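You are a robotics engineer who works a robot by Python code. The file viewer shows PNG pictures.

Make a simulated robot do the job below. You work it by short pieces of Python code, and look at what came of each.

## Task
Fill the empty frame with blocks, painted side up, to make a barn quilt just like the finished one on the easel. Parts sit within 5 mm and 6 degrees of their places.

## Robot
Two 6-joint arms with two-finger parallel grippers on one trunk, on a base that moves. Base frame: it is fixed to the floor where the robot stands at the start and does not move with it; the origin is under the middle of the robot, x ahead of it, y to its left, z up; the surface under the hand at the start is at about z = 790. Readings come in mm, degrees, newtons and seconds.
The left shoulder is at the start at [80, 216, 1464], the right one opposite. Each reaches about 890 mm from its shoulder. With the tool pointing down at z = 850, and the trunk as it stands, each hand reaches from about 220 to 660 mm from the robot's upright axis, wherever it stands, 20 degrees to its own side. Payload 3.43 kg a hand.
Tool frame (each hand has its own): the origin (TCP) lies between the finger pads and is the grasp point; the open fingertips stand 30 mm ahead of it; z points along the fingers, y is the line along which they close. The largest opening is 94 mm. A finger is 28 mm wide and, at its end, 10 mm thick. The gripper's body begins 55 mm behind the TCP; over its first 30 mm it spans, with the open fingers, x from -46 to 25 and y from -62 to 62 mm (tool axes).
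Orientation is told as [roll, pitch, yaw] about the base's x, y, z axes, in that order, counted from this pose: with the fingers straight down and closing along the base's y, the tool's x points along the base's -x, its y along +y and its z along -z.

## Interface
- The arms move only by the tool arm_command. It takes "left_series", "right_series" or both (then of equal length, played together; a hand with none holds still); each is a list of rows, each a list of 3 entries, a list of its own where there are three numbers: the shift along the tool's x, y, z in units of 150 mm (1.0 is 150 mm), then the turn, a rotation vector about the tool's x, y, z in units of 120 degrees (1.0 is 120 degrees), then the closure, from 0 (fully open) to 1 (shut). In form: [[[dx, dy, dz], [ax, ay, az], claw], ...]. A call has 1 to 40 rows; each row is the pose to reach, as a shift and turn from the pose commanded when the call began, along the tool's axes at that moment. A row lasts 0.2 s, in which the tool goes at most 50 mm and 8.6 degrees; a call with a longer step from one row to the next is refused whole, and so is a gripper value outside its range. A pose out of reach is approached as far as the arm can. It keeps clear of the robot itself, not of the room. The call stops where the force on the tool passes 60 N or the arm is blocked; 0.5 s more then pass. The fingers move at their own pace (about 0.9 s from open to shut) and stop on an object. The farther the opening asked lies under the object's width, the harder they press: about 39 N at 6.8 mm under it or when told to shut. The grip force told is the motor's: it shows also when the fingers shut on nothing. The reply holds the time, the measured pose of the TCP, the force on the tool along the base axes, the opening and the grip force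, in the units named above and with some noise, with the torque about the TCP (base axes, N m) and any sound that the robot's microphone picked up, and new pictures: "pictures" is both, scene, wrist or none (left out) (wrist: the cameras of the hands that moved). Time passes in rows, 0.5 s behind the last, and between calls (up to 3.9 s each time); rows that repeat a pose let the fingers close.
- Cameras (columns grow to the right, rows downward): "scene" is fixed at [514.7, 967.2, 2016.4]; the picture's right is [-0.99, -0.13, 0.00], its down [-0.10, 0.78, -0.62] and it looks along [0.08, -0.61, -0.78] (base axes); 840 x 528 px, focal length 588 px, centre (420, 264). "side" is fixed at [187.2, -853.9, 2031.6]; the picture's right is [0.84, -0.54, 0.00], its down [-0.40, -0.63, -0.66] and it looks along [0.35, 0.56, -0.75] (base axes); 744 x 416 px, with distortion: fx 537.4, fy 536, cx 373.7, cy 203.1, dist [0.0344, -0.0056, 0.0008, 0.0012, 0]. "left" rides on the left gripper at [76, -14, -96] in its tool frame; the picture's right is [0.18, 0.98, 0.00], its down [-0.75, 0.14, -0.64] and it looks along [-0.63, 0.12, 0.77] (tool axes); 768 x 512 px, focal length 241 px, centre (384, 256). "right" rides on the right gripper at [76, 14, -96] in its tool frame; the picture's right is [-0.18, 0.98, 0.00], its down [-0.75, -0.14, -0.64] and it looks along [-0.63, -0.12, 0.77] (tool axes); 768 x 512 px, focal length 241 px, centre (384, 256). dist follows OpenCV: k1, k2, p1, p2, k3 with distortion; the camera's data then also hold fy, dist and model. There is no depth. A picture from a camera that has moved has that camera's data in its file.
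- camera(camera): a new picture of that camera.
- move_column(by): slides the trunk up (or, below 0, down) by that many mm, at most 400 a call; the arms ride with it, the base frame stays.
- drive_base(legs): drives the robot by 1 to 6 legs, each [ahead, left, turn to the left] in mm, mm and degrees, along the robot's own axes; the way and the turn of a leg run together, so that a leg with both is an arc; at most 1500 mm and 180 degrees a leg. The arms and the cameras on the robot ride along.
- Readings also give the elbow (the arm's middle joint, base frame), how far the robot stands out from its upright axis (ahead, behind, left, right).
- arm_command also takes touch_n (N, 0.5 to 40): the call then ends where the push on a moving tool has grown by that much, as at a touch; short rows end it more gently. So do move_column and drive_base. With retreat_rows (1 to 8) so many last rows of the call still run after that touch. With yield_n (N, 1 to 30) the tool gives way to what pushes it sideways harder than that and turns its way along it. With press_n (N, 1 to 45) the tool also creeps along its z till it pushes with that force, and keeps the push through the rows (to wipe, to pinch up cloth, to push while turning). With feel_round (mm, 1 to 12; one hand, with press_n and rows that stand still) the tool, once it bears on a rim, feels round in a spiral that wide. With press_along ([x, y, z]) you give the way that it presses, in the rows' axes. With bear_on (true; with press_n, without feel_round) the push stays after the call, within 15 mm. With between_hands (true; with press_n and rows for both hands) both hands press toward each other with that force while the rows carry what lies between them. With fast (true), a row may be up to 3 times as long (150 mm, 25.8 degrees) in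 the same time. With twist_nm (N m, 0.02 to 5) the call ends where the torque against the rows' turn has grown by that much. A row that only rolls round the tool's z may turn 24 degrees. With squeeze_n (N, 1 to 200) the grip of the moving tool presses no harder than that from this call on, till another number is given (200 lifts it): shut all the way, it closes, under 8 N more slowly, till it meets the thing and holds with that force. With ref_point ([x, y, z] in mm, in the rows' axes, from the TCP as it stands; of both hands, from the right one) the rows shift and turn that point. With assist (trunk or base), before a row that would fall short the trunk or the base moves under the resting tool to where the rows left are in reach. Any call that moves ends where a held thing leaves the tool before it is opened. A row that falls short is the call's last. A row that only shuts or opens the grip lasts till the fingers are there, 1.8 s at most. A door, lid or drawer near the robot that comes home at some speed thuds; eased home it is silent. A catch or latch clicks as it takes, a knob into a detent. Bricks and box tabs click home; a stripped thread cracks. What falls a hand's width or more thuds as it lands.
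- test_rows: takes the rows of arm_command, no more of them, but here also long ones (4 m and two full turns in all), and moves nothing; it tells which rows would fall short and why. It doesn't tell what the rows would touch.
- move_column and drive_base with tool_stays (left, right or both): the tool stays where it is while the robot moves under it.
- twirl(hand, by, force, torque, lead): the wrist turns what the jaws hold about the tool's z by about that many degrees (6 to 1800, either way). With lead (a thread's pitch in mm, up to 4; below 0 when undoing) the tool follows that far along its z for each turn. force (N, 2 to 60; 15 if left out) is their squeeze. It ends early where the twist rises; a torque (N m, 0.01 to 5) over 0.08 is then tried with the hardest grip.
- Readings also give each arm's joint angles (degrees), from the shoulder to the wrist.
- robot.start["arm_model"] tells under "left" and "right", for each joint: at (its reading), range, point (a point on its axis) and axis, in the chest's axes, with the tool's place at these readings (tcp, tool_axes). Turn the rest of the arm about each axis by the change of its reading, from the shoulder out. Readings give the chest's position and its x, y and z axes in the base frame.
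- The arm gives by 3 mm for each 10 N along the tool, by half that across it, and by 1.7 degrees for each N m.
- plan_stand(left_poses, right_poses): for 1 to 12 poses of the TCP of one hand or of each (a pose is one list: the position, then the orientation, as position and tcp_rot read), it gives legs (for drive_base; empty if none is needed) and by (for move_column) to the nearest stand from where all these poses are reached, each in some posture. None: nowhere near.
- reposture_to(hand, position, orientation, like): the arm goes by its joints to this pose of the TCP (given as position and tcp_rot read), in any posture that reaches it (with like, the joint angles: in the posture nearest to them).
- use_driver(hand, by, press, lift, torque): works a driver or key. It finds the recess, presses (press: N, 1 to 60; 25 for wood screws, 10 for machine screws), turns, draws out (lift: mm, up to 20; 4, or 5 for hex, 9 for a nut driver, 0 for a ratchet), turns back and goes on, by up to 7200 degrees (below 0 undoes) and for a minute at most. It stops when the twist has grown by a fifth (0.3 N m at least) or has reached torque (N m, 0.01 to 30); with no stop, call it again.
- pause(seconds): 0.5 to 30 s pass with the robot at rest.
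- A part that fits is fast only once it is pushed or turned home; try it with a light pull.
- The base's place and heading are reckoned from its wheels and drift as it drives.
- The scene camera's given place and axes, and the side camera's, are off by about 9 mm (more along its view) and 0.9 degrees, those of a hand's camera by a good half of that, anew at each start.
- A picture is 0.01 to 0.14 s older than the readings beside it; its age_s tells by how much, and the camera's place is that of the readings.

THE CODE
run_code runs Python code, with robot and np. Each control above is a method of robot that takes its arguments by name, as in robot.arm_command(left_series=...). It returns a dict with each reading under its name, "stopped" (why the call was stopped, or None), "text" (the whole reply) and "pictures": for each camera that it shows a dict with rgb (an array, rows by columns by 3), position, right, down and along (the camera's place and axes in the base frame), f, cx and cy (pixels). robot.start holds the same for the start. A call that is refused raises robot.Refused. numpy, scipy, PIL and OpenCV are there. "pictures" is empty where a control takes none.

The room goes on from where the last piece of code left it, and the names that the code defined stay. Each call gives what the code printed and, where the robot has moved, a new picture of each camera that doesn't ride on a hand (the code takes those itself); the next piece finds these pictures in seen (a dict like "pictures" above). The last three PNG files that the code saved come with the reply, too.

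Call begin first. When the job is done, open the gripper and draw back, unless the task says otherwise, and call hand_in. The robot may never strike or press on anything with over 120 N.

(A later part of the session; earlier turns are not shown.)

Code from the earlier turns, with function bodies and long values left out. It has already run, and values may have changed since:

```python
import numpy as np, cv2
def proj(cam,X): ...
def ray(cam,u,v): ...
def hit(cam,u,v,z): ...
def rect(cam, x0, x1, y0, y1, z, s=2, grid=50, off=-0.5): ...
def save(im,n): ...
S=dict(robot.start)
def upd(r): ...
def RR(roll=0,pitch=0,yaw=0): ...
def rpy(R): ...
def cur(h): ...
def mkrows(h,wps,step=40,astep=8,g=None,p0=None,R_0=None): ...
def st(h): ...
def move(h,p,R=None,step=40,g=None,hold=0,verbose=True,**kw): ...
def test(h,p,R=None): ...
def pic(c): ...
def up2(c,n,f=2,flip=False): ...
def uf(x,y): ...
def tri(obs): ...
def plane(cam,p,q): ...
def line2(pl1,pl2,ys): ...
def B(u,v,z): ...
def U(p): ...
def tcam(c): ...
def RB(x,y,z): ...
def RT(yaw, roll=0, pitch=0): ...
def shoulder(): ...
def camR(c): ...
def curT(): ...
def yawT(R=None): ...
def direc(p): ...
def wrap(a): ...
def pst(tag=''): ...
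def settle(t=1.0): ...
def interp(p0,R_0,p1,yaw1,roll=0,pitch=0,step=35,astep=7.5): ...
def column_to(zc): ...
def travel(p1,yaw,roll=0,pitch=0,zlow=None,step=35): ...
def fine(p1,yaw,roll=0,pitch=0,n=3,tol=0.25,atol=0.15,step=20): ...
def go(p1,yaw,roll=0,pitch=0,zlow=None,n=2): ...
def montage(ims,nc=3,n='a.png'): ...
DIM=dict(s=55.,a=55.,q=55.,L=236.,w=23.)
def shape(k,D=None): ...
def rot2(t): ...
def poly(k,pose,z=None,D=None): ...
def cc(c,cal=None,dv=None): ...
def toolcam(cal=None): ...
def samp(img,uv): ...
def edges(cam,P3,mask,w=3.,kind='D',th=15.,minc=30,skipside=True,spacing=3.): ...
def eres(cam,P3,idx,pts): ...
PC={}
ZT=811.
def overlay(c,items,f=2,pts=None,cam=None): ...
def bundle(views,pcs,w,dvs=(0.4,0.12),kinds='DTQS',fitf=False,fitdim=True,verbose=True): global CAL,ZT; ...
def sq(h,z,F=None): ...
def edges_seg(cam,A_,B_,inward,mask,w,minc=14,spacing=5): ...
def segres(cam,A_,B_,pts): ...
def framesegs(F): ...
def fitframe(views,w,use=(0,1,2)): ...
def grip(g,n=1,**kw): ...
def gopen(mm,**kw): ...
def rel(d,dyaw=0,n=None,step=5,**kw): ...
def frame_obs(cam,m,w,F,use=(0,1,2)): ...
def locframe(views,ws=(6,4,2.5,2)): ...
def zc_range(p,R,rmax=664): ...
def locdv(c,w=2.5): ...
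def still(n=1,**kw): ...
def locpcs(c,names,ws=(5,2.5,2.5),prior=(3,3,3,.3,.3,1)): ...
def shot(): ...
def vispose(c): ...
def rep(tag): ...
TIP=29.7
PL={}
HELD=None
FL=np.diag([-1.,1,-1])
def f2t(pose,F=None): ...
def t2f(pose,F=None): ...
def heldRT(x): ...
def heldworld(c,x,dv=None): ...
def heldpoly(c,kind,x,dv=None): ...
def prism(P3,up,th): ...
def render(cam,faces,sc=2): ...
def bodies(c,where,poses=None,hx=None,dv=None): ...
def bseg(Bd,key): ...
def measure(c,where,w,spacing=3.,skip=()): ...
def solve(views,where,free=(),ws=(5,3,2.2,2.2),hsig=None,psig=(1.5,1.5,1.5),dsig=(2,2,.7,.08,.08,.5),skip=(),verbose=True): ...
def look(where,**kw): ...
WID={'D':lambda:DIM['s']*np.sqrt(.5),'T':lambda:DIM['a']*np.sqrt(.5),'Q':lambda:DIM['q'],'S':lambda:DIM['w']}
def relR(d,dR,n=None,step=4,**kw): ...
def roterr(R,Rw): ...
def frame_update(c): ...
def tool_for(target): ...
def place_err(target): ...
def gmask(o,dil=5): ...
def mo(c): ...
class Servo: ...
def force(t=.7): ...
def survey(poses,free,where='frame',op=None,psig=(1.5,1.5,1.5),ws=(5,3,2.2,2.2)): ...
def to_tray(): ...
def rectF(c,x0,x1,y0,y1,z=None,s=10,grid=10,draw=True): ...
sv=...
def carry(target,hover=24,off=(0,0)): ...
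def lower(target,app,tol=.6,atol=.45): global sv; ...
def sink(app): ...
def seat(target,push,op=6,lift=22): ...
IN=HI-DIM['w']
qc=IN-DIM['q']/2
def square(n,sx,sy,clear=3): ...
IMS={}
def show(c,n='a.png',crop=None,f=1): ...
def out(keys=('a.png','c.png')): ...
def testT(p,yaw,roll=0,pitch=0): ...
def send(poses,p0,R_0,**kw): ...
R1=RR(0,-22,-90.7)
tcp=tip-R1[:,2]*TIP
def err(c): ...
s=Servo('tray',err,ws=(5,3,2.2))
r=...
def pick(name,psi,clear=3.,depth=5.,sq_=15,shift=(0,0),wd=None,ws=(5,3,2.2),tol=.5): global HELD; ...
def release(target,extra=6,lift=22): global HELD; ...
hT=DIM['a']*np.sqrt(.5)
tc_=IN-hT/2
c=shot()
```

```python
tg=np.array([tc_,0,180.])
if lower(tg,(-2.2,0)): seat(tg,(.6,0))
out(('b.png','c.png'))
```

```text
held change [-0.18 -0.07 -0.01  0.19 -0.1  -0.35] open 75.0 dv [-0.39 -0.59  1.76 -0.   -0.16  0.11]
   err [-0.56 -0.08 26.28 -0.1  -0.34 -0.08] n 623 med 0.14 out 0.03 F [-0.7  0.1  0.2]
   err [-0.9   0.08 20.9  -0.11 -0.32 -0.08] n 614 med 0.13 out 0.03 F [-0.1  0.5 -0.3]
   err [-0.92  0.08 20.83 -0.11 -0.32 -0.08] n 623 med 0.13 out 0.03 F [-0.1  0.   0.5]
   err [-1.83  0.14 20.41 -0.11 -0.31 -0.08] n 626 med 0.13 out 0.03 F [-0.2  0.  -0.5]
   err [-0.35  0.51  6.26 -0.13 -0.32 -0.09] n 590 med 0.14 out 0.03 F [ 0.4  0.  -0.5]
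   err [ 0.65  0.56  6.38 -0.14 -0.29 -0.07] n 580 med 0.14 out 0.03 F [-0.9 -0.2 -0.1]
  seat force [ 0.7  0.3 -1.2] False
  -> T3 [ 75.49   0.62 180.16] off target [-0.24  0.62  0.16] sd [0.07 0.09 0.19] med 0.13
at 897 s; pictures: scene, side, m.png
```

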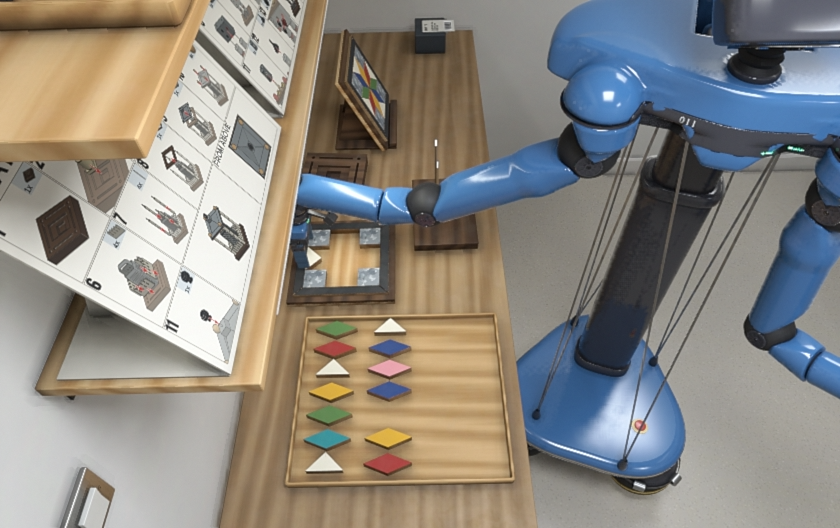

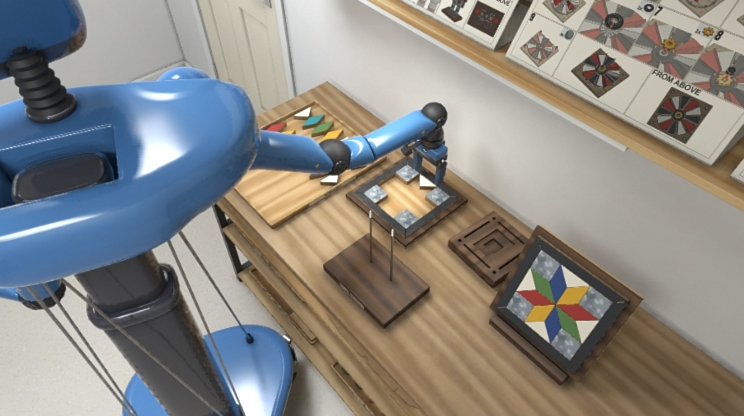

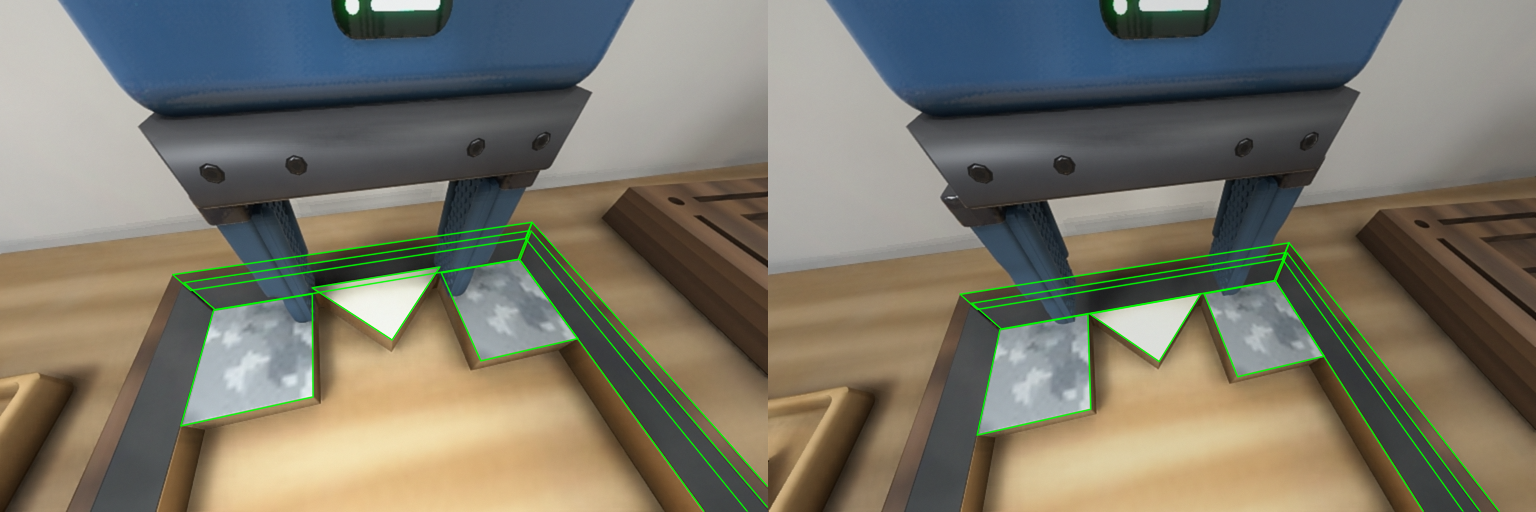

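```python
def triangle(n,ang,psi=89.4,off=3):
    """ang: direction from the middle to the triangle's side"""
    travel([800,60,890],20 if psi>0 else -30)
    if not pick(n,psi,clear=3.5,depth=5.5,sq_=10,shift=(0,hT/2-off),wd=2*hT): return False
    d=rot2(ang)@[1.,0]; tg=np.r_[tc_*d,wrap(ang+180)]
    if not lower(tg,tuple(-2.6*d)): return False
    seat(tg,tuple(.6*d)); return True
ok=triangle('T4',-90); print(ok); a=IMS.get('c.png')
if ok:
    ok=triangle('T2',90); print(ok); IMS['a.png']=a
out()
```

```text
piece [740.92 116.88 -90.81] open 83.2
   err [ 3.23  0.79 14.43 -0.23  0.13 -0.27] n 385 med 0.11 out 0.00 F [0.7 0.5 0.3]
   err [-0.23 -0.91  8.87 -0.2   0.16 -0.25] n 376 med 0.09 out 0.00 F [ 0.6  0.3 -0.1]
   err [-0.25 -0.93  8.8  -0.21  0.18 -0.24] n 378 med 0.09 out 0.00 F [0.1 0.8 0.3]
   err [-0.16  0.19  9.52 -0.2   0.15 -0.25] n 379 med 0.10 out 0.00 F [-1.3 -0.9  0.1]
   err [-0.06  0.68 -0.32 -0.16  0.13 -0.26] n 345 med 0.11 out 0.00 F [ 0.2 -0.7 -0.2]
  grip: open 74.9 force 9.8 in hand [-16.8   -0.37 -23.93] -179.95
  held [ -17.11    0.3  -179.7   -24.25   -0.18    0.37] [0.14 0.07 0.22 0.33 0.46 0.47] open 74.9 med 0.10 out 0.00
  held change [-0.08 -0.11 -0.01  0.01 -0.05 -0.19] open 74.9 dv [-0.36  0.3  -0.54  0.06 -0.07  0.09]
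   err [-1.54  3.07 25.92  0.62 -0.08 -0.42] n 654 med 0.17 out 0.01 F [-1.  -0.6 -0.5]
   err [ 1.01  3.05 20.58  0.63 -0.08 -0.43] n 643 med 0.17 out 0.01 F [ 0.9  0.8 -0.4]
   err [ 0.97  3.06 20.49  0.63 -0.08 -0.42] n 645 med 0.16 out 0.01 F [ 0.3 -0.3 -0.6]
   err [ 0.02  3.14 20.12  0.59 -0.07 -0.42] n 643 med 0.17 out 0.01 F [ 0.2  0.5 -0.3]
   err [-0.15  2.85  6.07  0.59 -0.09 -0.42] n 624 med 0.18 out 0.02 F [-0.2  0.2  0.6]
   err [-0.13 -0.5   5.92  0.65 -0.05 -0.37] n 620 med 0.18 out 0.02 F [ 0.2  0.3 -0.4]
  seat force [-1.   0.5 -1.2] False
  -> T4 [  0.07 -75.85  89.99] off target [ 0.07 -0.13 -0.01] sd [0.08 0.07 0.19] med 0.16
True
  piece [870.59 223.43 -90.65] open 82.9
   err [ 2.32 -0.49 16.06  0.04 -0.29 -0.02] n 581 med 0.10 out 0.00 F [-0.1  0.1 -0.5]
   err [-1.08 -0.25  7.99  0.07 -0.28 -0.02] n 555 med 0.10 out 0.00 F [-0.2  1.2 -0.6]
   err [-0.28  0.15  8.72  0.08 -0.29 -0.02] n 561 med 0.10 out 0.00 F [-0.4  0.2 -0.8]
   err [-0.78  0.69 -0.33  0.08 -0.28 -0.02] n 524 med 0.10 out 0.00 F [-0.  -0.3 -0.1]
  grip: open 74.8 force 9.9 in hand [-16.91  -0.84 -23.85] 179.97
  held [-17.26   0.31 180.13 -24.21   0.19   0.65] [0.14 0.07 0.22 0.33 0.47 0.46] open 74.8 med 0.09 out 0.00
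  held change [-0.05 -0.   -0.05  0.09 -0.01 -0.3 ] open 74.8 dv [-1.25  0.83  0.89  0.1  -0.06  0.08]
   err [ 0.56 -1.06 26.89 -0.35 -0.29  0.04] n 639 med 0.08 out 0.02 F [0.3 0.3 0.7]
   err [ 1.81 -1.97 19.98 -0.34 -0.31  0.04] n 634 med 0.10 out 0.02 F [ 0.1 -0.7  0.4]
   err [ 0.29 -1.8  21.07 -0.35 -0.28  0.05] n 633 med 0.10 out 0.02 F [ 0.5 -0.7 -1.1]
   err [-0.57 -2.75 21.47 -0.31 -0.28  0.05] n 632 med 0.09 out 0.01 F [ 0.4 -0.4 -0.5]
   err [ 0.93 -3.16  7.05 -0.35 -0.28  0.05] n 614 med 0.12 out 0.00 F [-0.1 -0.6  0.2]
   err [-0.6   0.34  6.74 -0.35 -0.3   0.02] n 613 med 0.12 out 0.00 F [0.4 0.9 0.4]
  seat force [-0.4 -1.1 -1.3] False
  -> T2 [ -0.57  75.68 -90.23] off target [-0.57 -0.05 -0.23] sd [0.08 0.07 0.19] med 0.08
True
at 978 s; pictures: scene, side, m.png
```

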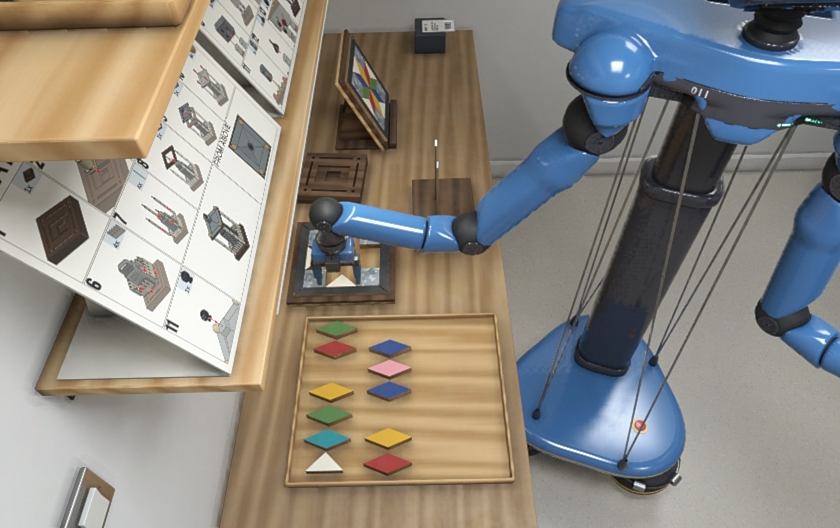

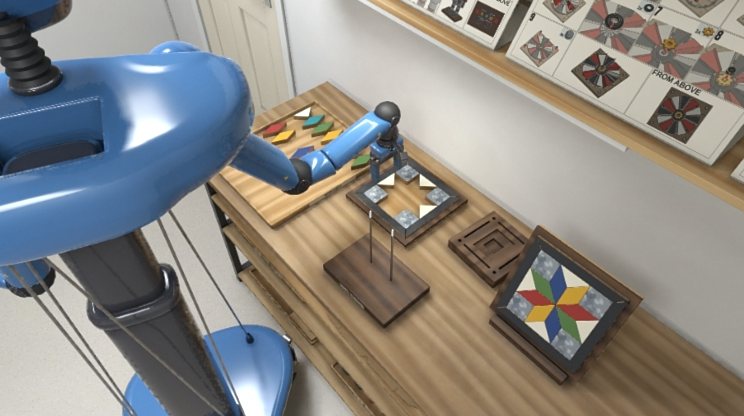

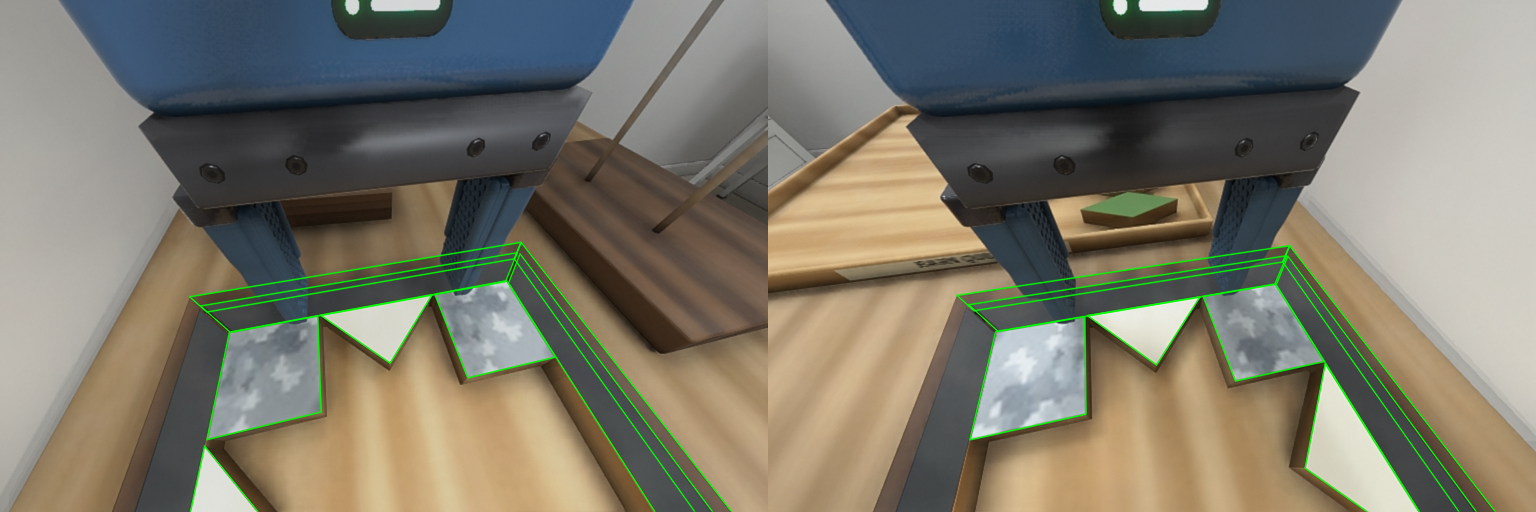

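```python
print(triangle('T1',180,psi=-90.6,off=6)); out()
```

```text
piece [872.84 439.45 -90.6 ] open 82.8
   err [ 0.87  0.02 17.06  0.22  0.02  0.17] n 329 med 0.08 out 0.00 F [ 0.3 -0.9  0.4]
   err [ 0.53 -0.76  9.16  0.19  0.02  0.17] n 293 med 0.08 out 0.00 F [-0.2 -0.3 -0.3]
   err [ 0.63 -0.62  8.84  0.2   0.01  0.18] n 300 med 0.10 out 0.00 F [-0.4  0.7 -0.3]
   err [0.28 0.11 8.07 0.21 0.06 0.15] n 279 med 0.11 out 0.00 F [ 0.   0.7 -0.6]
   err [ 0.53 -0.36 -0.39  0.23  0.08  0.13] n 280 med 0.10 out 0.00 F [-0.2 -0.3 -0.1]
  grip: open 74.8 force 9.9 in hand [ 12.92  -0.39 -23.76] -0.13
  held [ 13.55  -0.01  -0.32 -24.11   0.44   0.07] [0.26 0.13 0.46 0.31 0.77 0.4 ] open 74.8 med 0.09 out 0.00
  held change [-0.1   0.14  0.04 -0.22 -0.01  0.49] open 74.8 dv [-0.45 -0.03  1.14  0.   -0.06  0.08]
   err [ 4.06  0.61 25.07  0.6  -0.27  0.1 ] n 605 med 0.13 out 0.01 F [-0.3  0.4 -0.1]
   err [ 2.44  0.89 20.31  0.53 -0.28  0.07] n 592 med 0.12 out 0.05 F [-0.4 -0.1 -0.8]
   err [ 2.43  0.9  20.32  0.54 -0.28  0.08] n 596 med 0.13 out 0.05 F [ 0.  -0.4 -0.1]
   err [ 2.53  0.98 19.06  0.53 -0.26  0.08] n 600 med 0.12 out 0.06 F [ 0.7 -0.1 -0.3]
   err [ 1.58  1.03 19.69  0.54 -0.27  0.08] n 597 med 0.13 out 0.06 F [-0.6 -0.  -1.1]
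   err [ 1.6   0.05 20.46  0.56 -0.28  0.09] n 599 med 0.12 out 0.07 F [-0.5 -0.2 -0.8]
   err [ 4.05  0.17  8.09  0.56 -0.26  0.1 ] n 585 med 0.12 out 0.02 F [ 0.  -0.6  0. ]
   err [-0.29 -0.56  8.1   0.55 -0.28  0.13] n 576 med 0.11 out 0.00 F [ 0.8  0.4 -1. ]
  seat force [-0.4 -0.1 -0.6] False
  -> T1 [-76.17  -0.36  -0.82] off target [-0.45 -0.36 -0.82] sd [0.09 0.12 0.25] med 0.10
True
at 1039 s; pictures: scene, side, m.png
```

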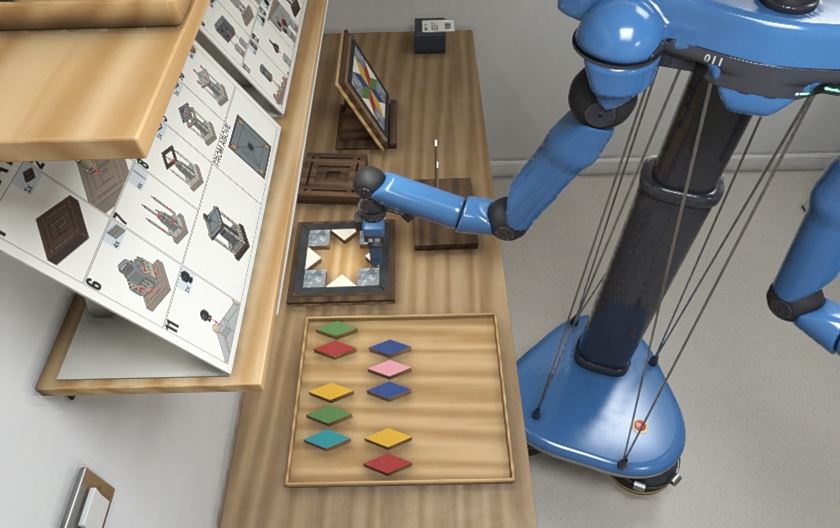

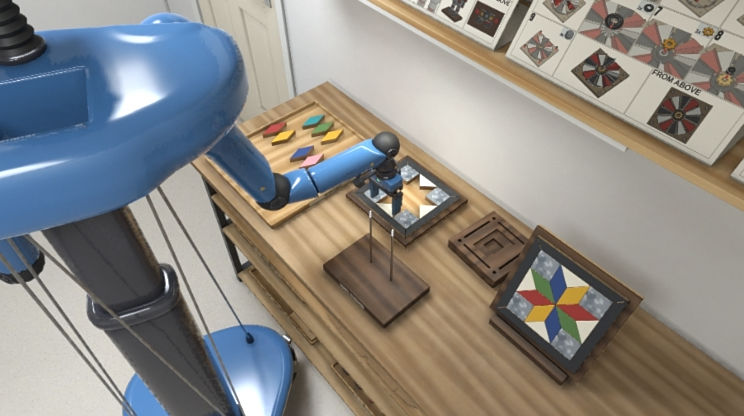

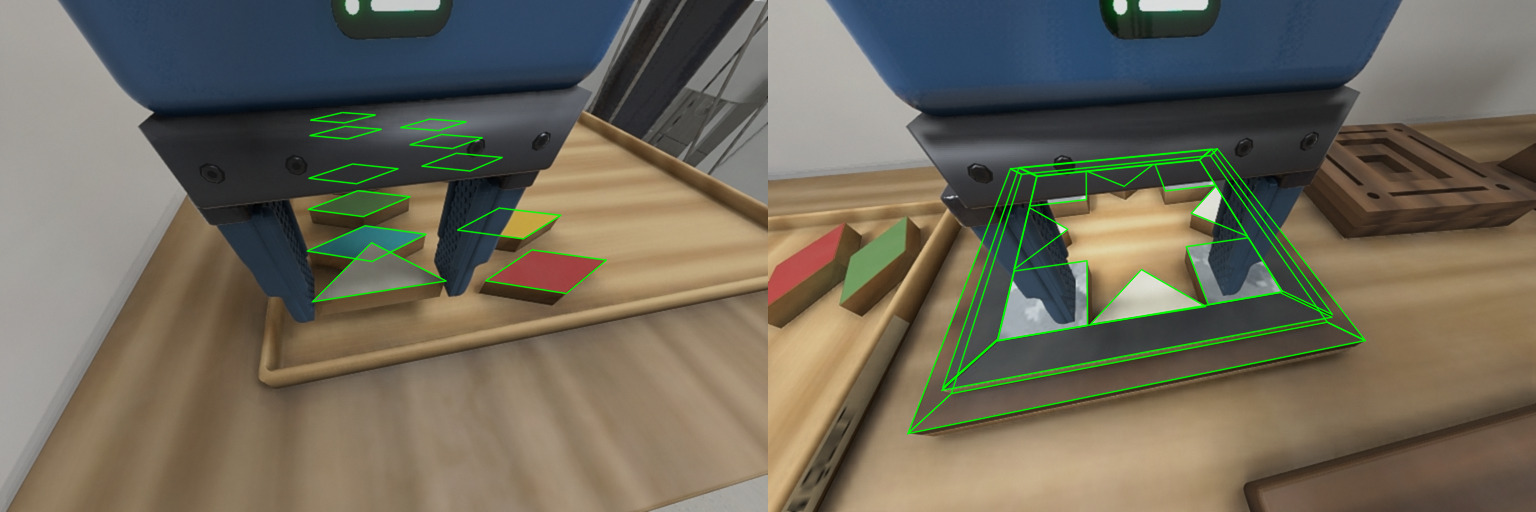

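```python
gopen(20)
def full_survey(free=None,psig=(.6,.6,.6)):
    return survey([(50,0,890,0),(0,50,890,90),(-50,0,890,150),(0,-50,890,-90)],free or list(PL),psig=psig,ws=(4,2.5,2.2))
for n in('S1','S2'): PL[n][1][1]=np.clip(PL[n][1][1],-.9,.9)
vs=full_survey()
def topview(vs,s=4,draw=False,half=140):
    ims=[];ws_=[]
    for c in vs:
        im=rectF(c,-half,half,-half,half,None,s,0,draw=False).astype(np.float32)
        d=dict(c); d['rgb']=np.repeat((~gmask(c['open'],5)).astype(np.uint8)[...,None]*255,3,2); d['rgb'][:3]=0;d['rgb'][-3:]=0;d['rgb'][:,:3]=0;d['rgb'][:,-3:]=0
        m=rectF(d,-half,half,-half,half,None,s,0,draw=False)[...,0]>250
        cp=t2f(np.r_[cc(c)['position'][:2],0]); g=half-(np.arange(2*half*s)+.5)/s
        dist=np.hypot(g[:,None]-cp[0],g[None]-cp[1]); ims.append(im); ws_.append(m*np.exp(-dist/6.)+1e-30)
    W=np.array(ws_); W/=W.sum(0); im=np.uint8(np.clip((np.array(ims)*W[...,None]).sum(0),0,255))
    if draw:
        for n,(k,p) in PL.items():
            Q=poly(k,p); cv2.polylines(im,[np.int32(np.c_[(half-Q[:,1])*s,(half-Q[:,0])*s]*16)],True,(0,255,0),1,cv2.LINE_AA,4)
    return im
save(topview(vs,draw=True),'a.png')
```

```text
fit n 2834 med 0.09 out 0.00 dv [-0.37  1.1  -0.15  0.06 -0.05  0.03] sd [0.09 0.08 0.05 0.04 0.04 0.02]
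   S1 [105.92  -0.     0.09] sd [0.05 0.6  0.04]
   S2 [-106.54    1.61  180.08] sd [0.05 0.16 0.05]
   S3 [  0.2  106.38  89.94] sd [0.6  0.06 0.05]
   S4 [   1.02 -106.48  -89.96] sd [0.14 0.06 0.04]
   Q1 [ 67.41 -67.45  90.27] sd [0.08 0.07 0.12]
   Q2 [67.67 67.47 90.07] sd [0.07 0.07 0.12]
   Q3 [-67.33 -67.85  90.01] sd [0.07 0.07 0.11]
   Q4 [-67.5   67.29  89.95] sd [0.08 0.08 0.12]
   T3 [ 75.83   0.66 180.19] sd [0.06 0.08 0.11]
   T4 [  0.4  -75.89  90.03] sd [0.08 0.07 0.12]
   T2 [ -0.3   75.63 -90.23] sd [0.09 0.08 0.16]
   T1 [-75.25  -0.39  -0.91] sd [0.07 0.09 0.12]
at 1062 s; pictures: scene, side, a.png
```

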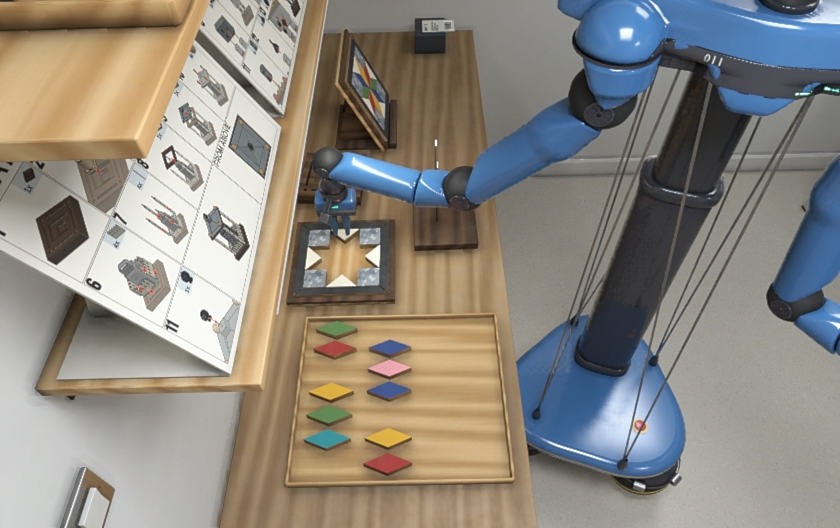

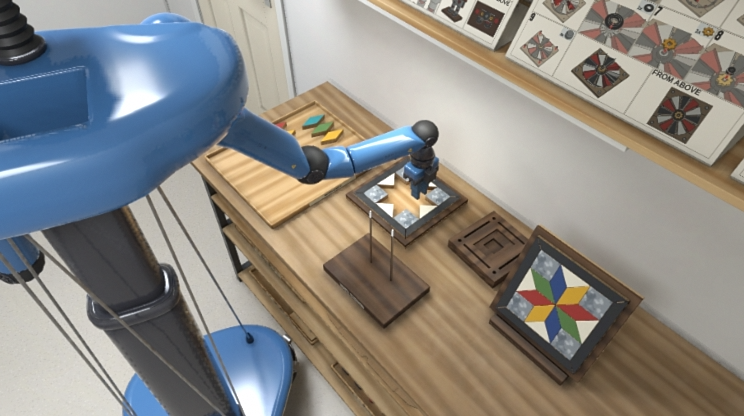

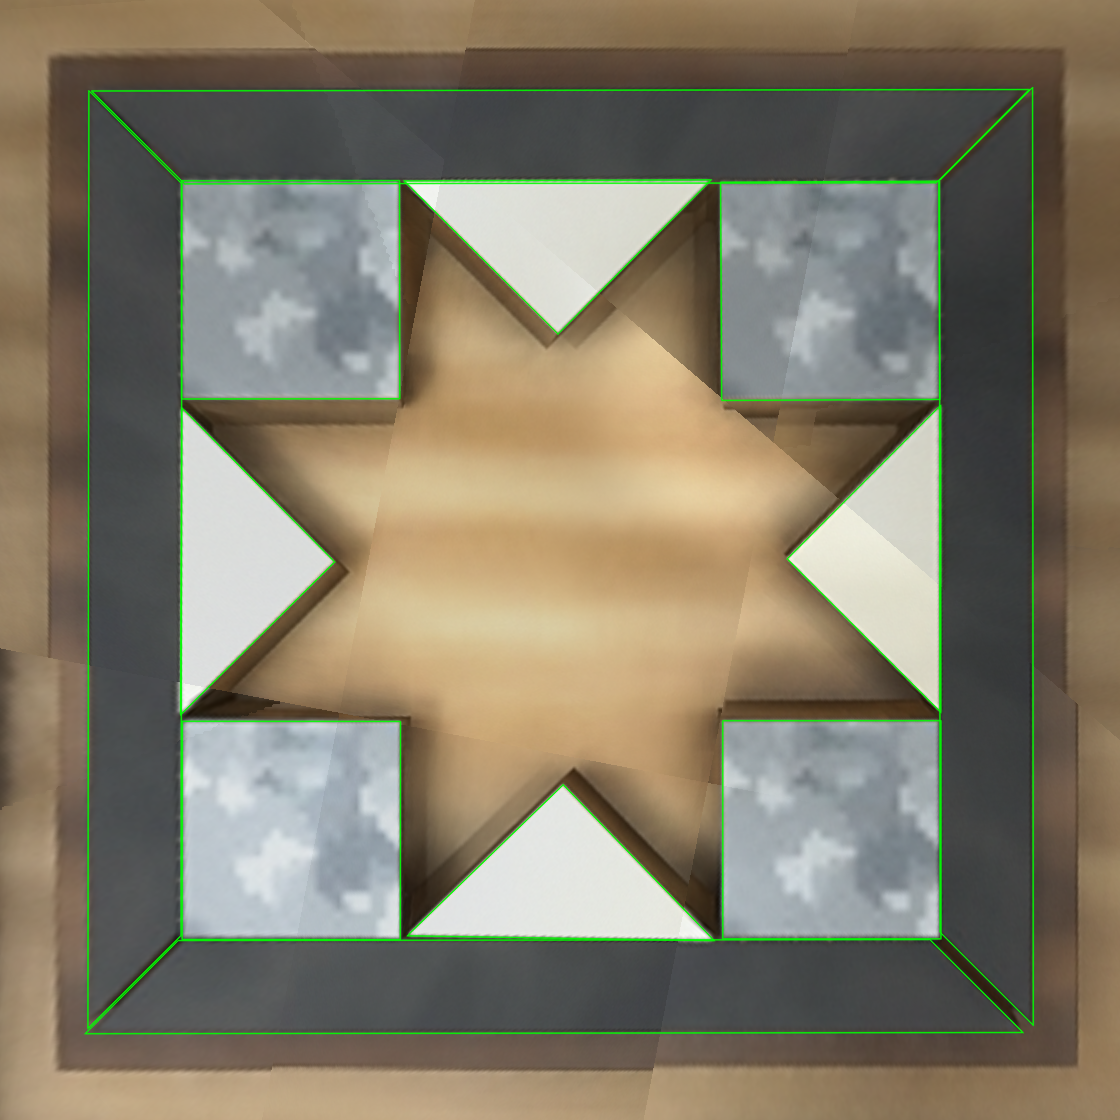

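```python
PL['S1'][1][0]=106.4
def sep(Pm,Q,offs):
    """separation (SAT) of polygon Pm shifted by offs (N,2) from convex Q; both ccw"""
    best=np.full(len(offs),-1e9)
    for A_,B_,sg in((Pm,Q,-1),(Q,Pm,1)):
        for i in range(len(A_)):
            e=A_[(i+1)%len(A_)]-A_[i]; n=np.array([e[1],-e[0]])/np.linalg.norm(e)
            best=np.maximum(best,((B_-A_[i])@n).min()+sg*offs@n)
    return best
g_=np.arange(-6,6.01,.1); OFF=np.stack(np.meshgrid(g_,g_),-1).reshape(-1,2)
def nominal(phi): return np.r_[55*np.cos(np.pi/8)*(rot2(phi)@[1.,0]),phi]
def clearance(pose,offs,skip=()):
    Pm=poly('D',pose); return np.min([sep(Pm,poly(k,p),offs) for n,(k,p) in PL.items() if n not in skip],0)
def plan(phi,bias,cap=2.4):
    """bias: +1 seats it counter-clockwise, -1 clockwise"""
    nm=nominal(phi); cl=clearance(nm,OFF); rad=rot2(phi)@[1.,0]; tan=rot2(phi)@[0,1.]
    obj=OFF@rad*.35+bias*(OFF@tan)-.07*(OFF**2).sum(1)-(0 if bias else (OFF@tan)**2)
    t=OFF[np.argmax(np.where(cl>=.1,obj,-1e9))]
    i=np.argmax(np.minimum(cl,cap)-.03*np.linalg.norm(OFF-t,axis=1))
    print('  plan',phi,'seat off nominal',np.round(t,1),'entry',np.round(OFF[i]-t,1),'room %.2f'%cl[i])
    return nm+np.r_[t,0],OFF[i]-t
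def fingers(p,psi,o):
    return [np.array([[14,o/2+10],[-14,o/2+10],[-14,o/2],[14,o/2]])@rot2(psi+a).T+p for a in(0,180)]
def rimclr(F_):
    Q=(F_-[741.,116.5])@rot2(-.66); return min(Q[:,1].min()+25.5,(360.-Q[:,1]).min())
def grip_plan(n,rim=True):
    k,p=PC[n]; best=None; o=WID['D']()+5.5
    for sg in(1,-1):
        psi=p[2]+sg*22.5
        for t in np.arange(-7,7.1,1):
            sh=rot2(psi)@[t,0]; Fs=fingers(p[:2]+sh,psi,o)
            cl=min([sep(F_,poly(kk,pp),np.zeros((1,2)))[0] for F_ in Fs for m,(kk,pp) in PC.items() if m!=n]+([rimclr(F_) for F_ in Fs] if rim else [])+[9])
            sc=min(cl,3.)-.03*abs(t)
            if best is None or sc>best[0]: best=(sc,psi,sh,cl)
    print('  grip',n,'psi %.1f'%best[1],'shift',np.round(best[2],1),'room %.1f'%best[3]); return best[1:]
for n in ('Y1','G1','R1','G2','R2','Y2','B1','B2'): grip_plan(n)
def choose_alpha(tg):
    psi=wrap(tg[2]-HELD['x'][2]); tg=tg.copy()
    if not(-95<psi<=95): tg[2]=wrap(tg[2]+180)
    return tg
def seatD(tg,tol=.6,n=3):
    zr=TIP+HELD['x'][3]+1.3
    for i in range(n):
        r=sv.to((0,0,zr),step=.5,touch_n=4); sv.meas()
        if r['stopped']: sv.b=sv.b[-1:]
        if np.linalg.norm(sv.e[:2])<tol and sv.e[2]>zr-.9: break
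        if i==0 and sv.e[2]<zr-.9: sv.b=sv.b[-1:]
    if sv.e[2]<zr-1.: relR([0,0,1.2],[0,0,0]); settle(.5); sv.meas()
    name=HELD['name']; release(tg+np.r_[sv.e[:2],sv.e[5]],6,26)
    near=[m for m in PL if PL[m][0] in'DT' and np.linalg.norm(PL[m][1][:2]-tg[:2])<62]
    old={m:PL[m][1].copy() for m in near}
    c=look('frame',free=near,psig=(.6,.6,.8),verbose=False); show(c,'c.png')
    for m in near: print('  ->',m,np.round(PL[m][1],2),'change',np.round(PL[m][1]-old[m],2))
    print('  off target',np.round(PL[name][1]-tg,2),'med %.2f'%c['info']['med'])
def diamond(n,phi,bias):
    psi,sh,cl=grip_plan(n); assert cl>1.5
    travel([800,60,890],0)
    if not pick(n,psi,clear=2.9,depth=5,sq_=15,shift=sh): return False
    global tg,app
    tg,app=plan(phi,bias); tg=choose_alpha(tg)
    if not lower(tg,tuple(app),tol=.55): return False
    seatD(tg); return True
print(diamond('Y1',337.5,0)); out()
```

```text
grip Y1 psi 21.8 shift [-6.5 -2.6] room 3.4
  grip G1 psi 22.0 shift [-0.9 -0.4] room -1.0
  grip R1 psi 21.7 shift [6.5 2.6] room 3.4
  grip G2 psi -23.4 shift [-4.6  2. ] room -1.0
  grip R2 psi 22.0 shift [-6.5 -2.6] room -3.1
  grip Y2 psi 21.8 shift [-6.5 -2.6] room 3.3
  grip B1 psi 21.9 shift [6.5 2.6] room 3.4
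  grip B2 psi 21.8 shift [-6.5 -2.6] room 3.4
  grip Y1 psi 21.8 shift [-6.5 -2.6] room 3.4
  piece [871.21 283.85  -0.49] open 43.6
   err [ 2.79 -0.22 16.23  0.06 -0.1  -0.13] n 502 med 0.08 out 0.03 F [-1.   0.3 -0.3]
   err [-1.41 -0.69  7.61  0.05 -0.1  -0.13] n 488 med 0.10 out 0.02 F [ 0.1 -0.2 -0.2]
   err [ 0.45 -0.32  7.54  0.05 -0.09 -0.14] n 487 med 0.10 out 0.02 F [-0.1  0.8  1.2]
   err [ 0.45 -0.3   7.63  0.05 -0.11 -0.13] n 489 med 0.10 out 0.02 F [ 0.3  0.1 -0.5]
   err [ 0.66 -0.04 -0.3   0.04 -0.1  -0.13] n 452 med 0.11 out 0.01 F [-0.4  0.4 -0.6]
  grip: open 37.4 force 14.8 in hand [  6.36   0.3  -24.41] -22.15
  held [  6.59   0.24 -22.36 -24.41  -0.39  -0.23] [0.2  0.06 0.1  0.35 0.6  0.44] open 37.4 med 0.09 out 0.03
  plan 337.5 seat off nominal [ 1.6 -0.7] entry [-3.2  1.6] room 2.41
  held change [-0.15  0.09  0.04  0.01  0.08 -0.17] open 37.4 dv [ 1.08  1.3   1.42  0.09 -0.12  0.07]
   err [-1.83  0.86 25.92 -0.13 -0.23 -0.18] n 686 med 0.10 out 0.00 F [ 0.1  0.4 -0.5]
   err [-2.61  0.96 20.5  -0.14 -0.22 -0.18] n 692 med 0.10 out 0.00 F [0.  1.3 0.1]
   err [-3.55  0.06 21.06 -0.14 -0.23 -0.18] n 699 med 0.10 out 0.00 F [ 0.3  0.3 -0.2]
   err [-3.45  1.12 20.71 -0.14 -0.24 -0.18] n 698 med 0.10 out 0.00 F [-0.  -0.7  0. ]
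   err [-4.17  2.27  7.26 -0.14 -0.24 -0.19] n 691 med 0.11 out 0.00 F [ 0.4 -0.1 -0.8]
   err [-0.2   0.31  6.29 -0.14 -0.26 -0.19] n 667 med 0.10 out 0.00 F [-0.8  0.4 -0.5]
  -> T3 [ 75.83   0.66 180.19] change [0. 0. 0.]
  -> Y1 [ 47.9  -19.77 337.3 ] change [-0.44  0.07 -0.01]
  off target [-0.64  0.38 -0.2 ] med 0.08
True
at 1101 s; pictures: scene, side, m.png
```

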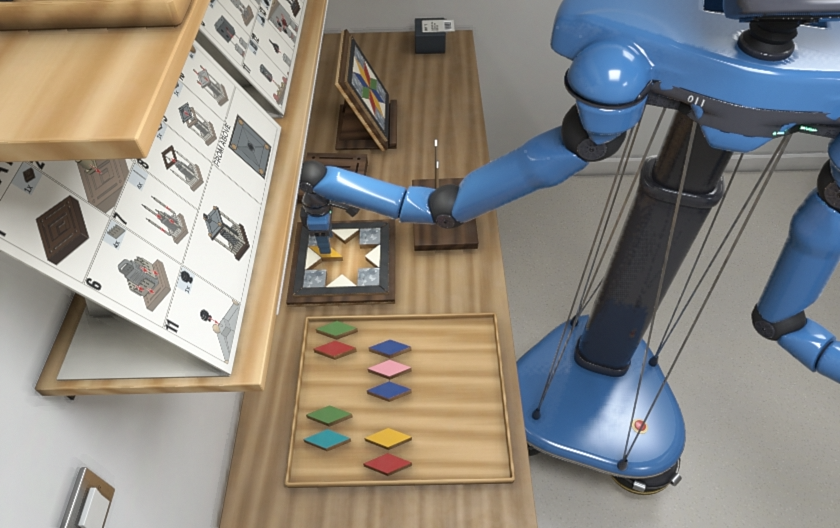

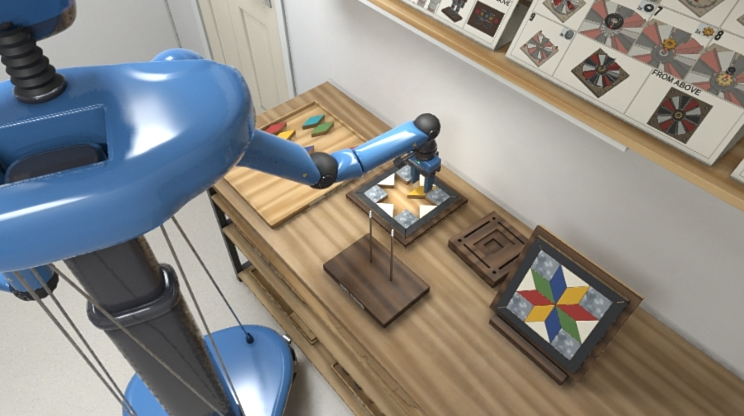

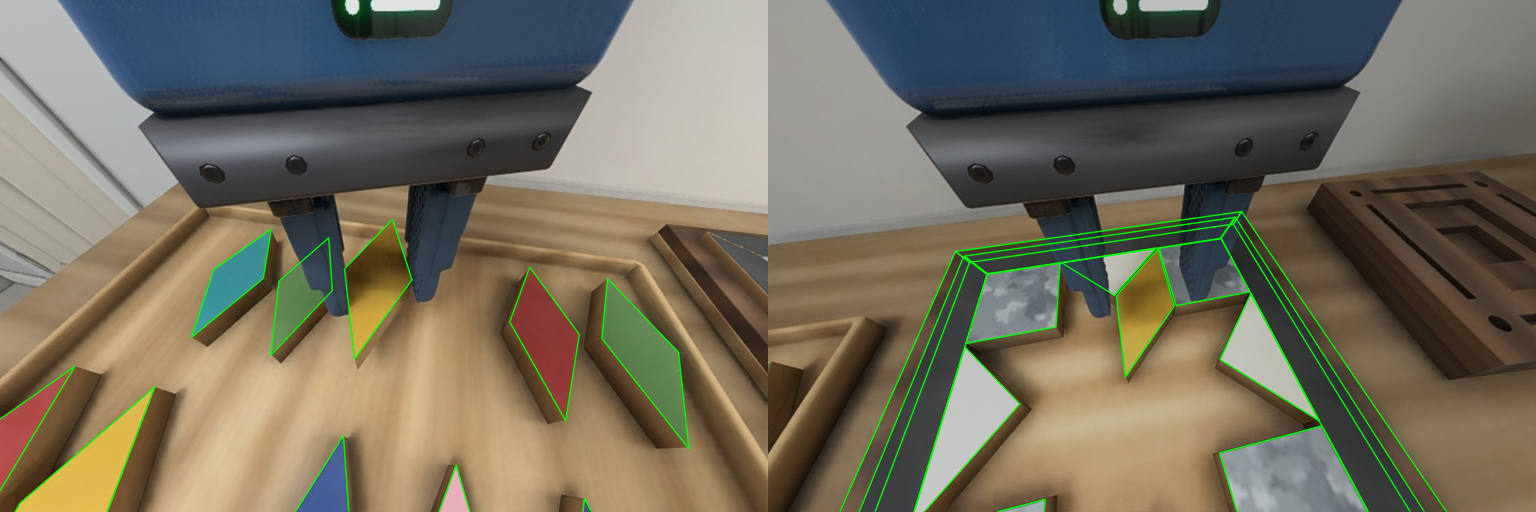

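```python
print(diamond('B1',22.5,-1)); out(('b.png','c.png'))
```

```text
grip B1 psi 21.9 shift [6.5 2.6] room 3.4
  piece [742.87 285.33  -0.64] open 44.3
   err [ 0.66 -0.73 14.9   0.03 -0.2   0.23] n 665 med 0.09 out 0.00 F [0.2 0.1 0.9]
   err [-0.04  0.64  8.85  0.04 -0.19  0.23] n 638 med 0.10 out 0.00 F [-0.2 -0.5  0.3]
   err [-0.03  0.77  8.53  0.03 -0.18  0.23] n 634 med 0.10 out 0.00 F [-0.4 -0.1 -0.3]
   err [ 0.02 -0.1   8.26  0.04 -0.2   0.23] n 646 med 0.10 out 0.00 F [-0.4 -0.5  0.9]
   err [ 0.23 -1.42 -0.45  0.03 -0.2   0.24] n 594 med 0.11 out 0.00 F [0.2 0.2 0.4]
  grip: open 37.2 force 13.1 in hand [ -6.76   1.45 -24.22] -22.73
  held [ -6.63   0.25 -22.39 -24.63  -0.62   1.54] [0.15 0.06 0.1  0.35 0.62 0.46] open 37.2 med 0.08 out 0.01
  plan 22.5 seat off nominal [ 0.4 -0.7] entry [-0.5  1.1] room 1.21
  held change [ 0.13  0.09  0.21  0.03  0.15 -0.03] open 37.2 dv [ 0.39  0.11  1.12  0.1  -0.05  0.09]
   err [-0.37  1.63 22.59 -1.46  0.42 -0.07] n 709 med 0.12 out 0.01 F [ 0.2  0.2 -0.3]
   err [ 0.22  1.51 21.93  0.03  0.36 -0.07] n 715 med 0.12 out 0.01 F [-1.   0.3  0.1]
   err [-0.7   0.66 21.47  0.03  0.37 -0.08] n 704 med 0.11 out 0.01 F [ 0.1  0.2 -1.1]
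   err [ 1.31  1.2   7.19  0.03  0.39 -0.06] n 693 med 0.12 out 0.01 F [-0.5  1.5 -0.8]
   err [ 0.01  0.82  6.77  0.02  0.4  -0.06] n 684 med 0.12 out 0.01 F [ 0.3 -0.6 -0.9]
   err [ 0.07  0.79  6.85  0.01  0.39 -0.06] n 684 med 0.12 out 0.01 F [-0.4 -0.  -0.4]
   err [ 0.16 -0.12  6.51  0.    0.37 -0.06] n 666 med 0.12 out 0.01 F [-0.8  0.2 -0.4]
  -> T3 [ 75.83   0.66 180.19] change [0. 0. 0.]
  -> Y1 [ 47.59 -19.42 337.36] change [-0.32  0.35  0.06]
  -> B1 [46.94 19.19 22.27] change [-0.56  0.57 -0.17]
  off target [-0.4   0.45 -0.23] med 0.11
True
at 1142 s; pictures: scene, side, m.png
```

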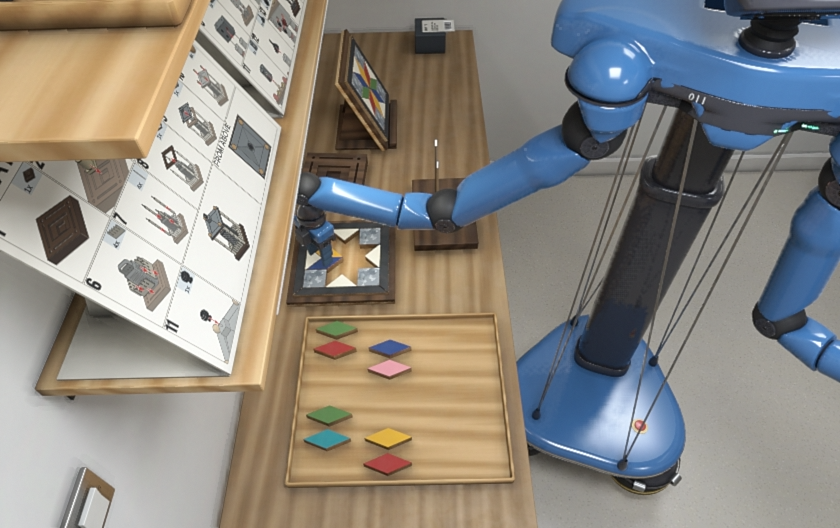

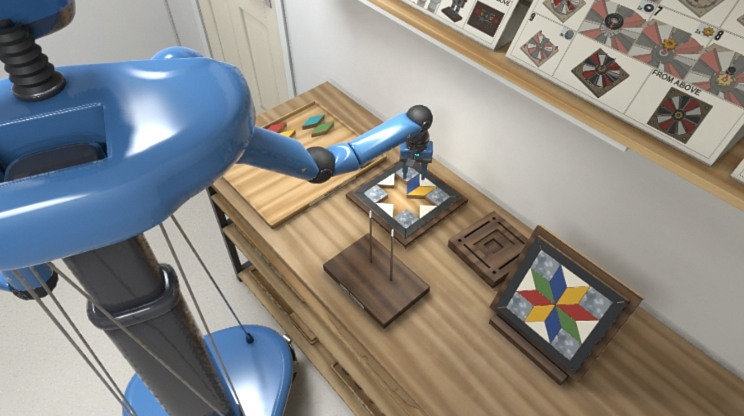

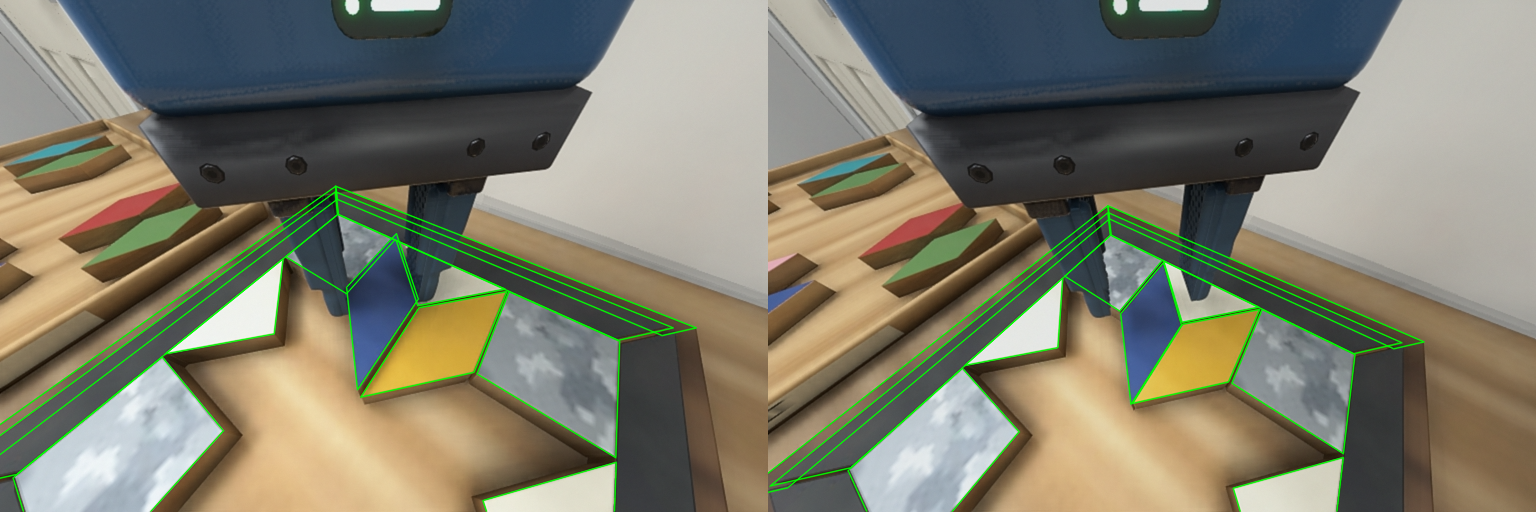

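```python
go(np.r_[f2t([10,10,0])[:2],880],30,zlow=855,n=1)
def vp():
    c=look('frame',ws=(4,2.2),verbose=False); return vispose(c)[0]
for mode in ('plain','touch','plain1','touch1'):
    L=[]
    for i in range(6):
        a=vp()
        kw=dict(touch_n=3) if 'touch' in mode else {}
        relR([0,0,-14 if mode[-1]!='1' else -4],[0,0,0],step=1.5,**kw); settle(.5); b=vp(); L.append(np.r_[a,b])
        relR([0,0,14 if mode[-1]!='1' else 4],[0,0,0],step=4); settle(.5)
    L=np.array(L); m=L[:,:3].mean(0); print(mode); print(np.round(np.c_[L[:,:3]-m,L[:,3:]-m],2))
```

```text
plain
[[  0.64   0.92   0.81  -0.18   0.39 -14.63]
 [ -0.79  -0.37  -0.54  -0.22  -1.19 -14.27]
 [  0.13  -0.09  -0.36   1.36  -0.48 -14.09]
 [  0.15  -0.67   0.02   0.3   -0.08 -14.91]
 [  0.5    0.18  -0.63   0.08  -0.25 -13.24]
 [ -0.63   0.04   0.69  -0.15  -0.19 -14.84]]
touch
[[ -0.64   0.65  -0.36  -0.43   0.43 -14.39]
 [ -0.02  -0.11  -0.48  -0.26   0.45 -14.55]
 [ -0.45  -0.28   0.51   0.63   0.56 -14.14]
 [  0.76  -0.19   0.45  -0.55   0.91 -15.13]
 [ -0.25  -0.45   0.48   0.43   0.17 -14.93]
 [  0.6    0.39  -0.61  -0.01   0.48 -14.58]]
plain1
[[-0.36  0.68  0.41  0.19 -0.3  -4.15]
 [ 0.29 -1.21 -0.41 -0.21  0.35 -4.02]
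 [-0.14 -0.5  -0.2   0.25  0.67 -2.75]
 [ 0.26  0.75  0.93  0.57  0.9  -3.87]
 [ 0.65  0.93 -0.08 -0.7  -0.86 -4.19]
 [-0.7  -0.64 -0.66 -0.25  1.03 -3.71]]
touch1
[[-0.69  0.14 -0.57 -0.3   0.24 -3.06]
 [-0.84 -0.2  -0.12 -0.34 -1.08 -3.11]
 [-0.17  0.04 -0.05  0.89  0.06 -3.9 ]
 [ 1.06  0.08 -0.27  0.45 -0.23 -4.44]
 [ 0.54 -0.18  0.27  0.09  0.03 -2.9 ]
 [ 0.11  0.12  0.73 -0.35  0.22 -3.86]]
at 1229 s; pictures: scene, side
```

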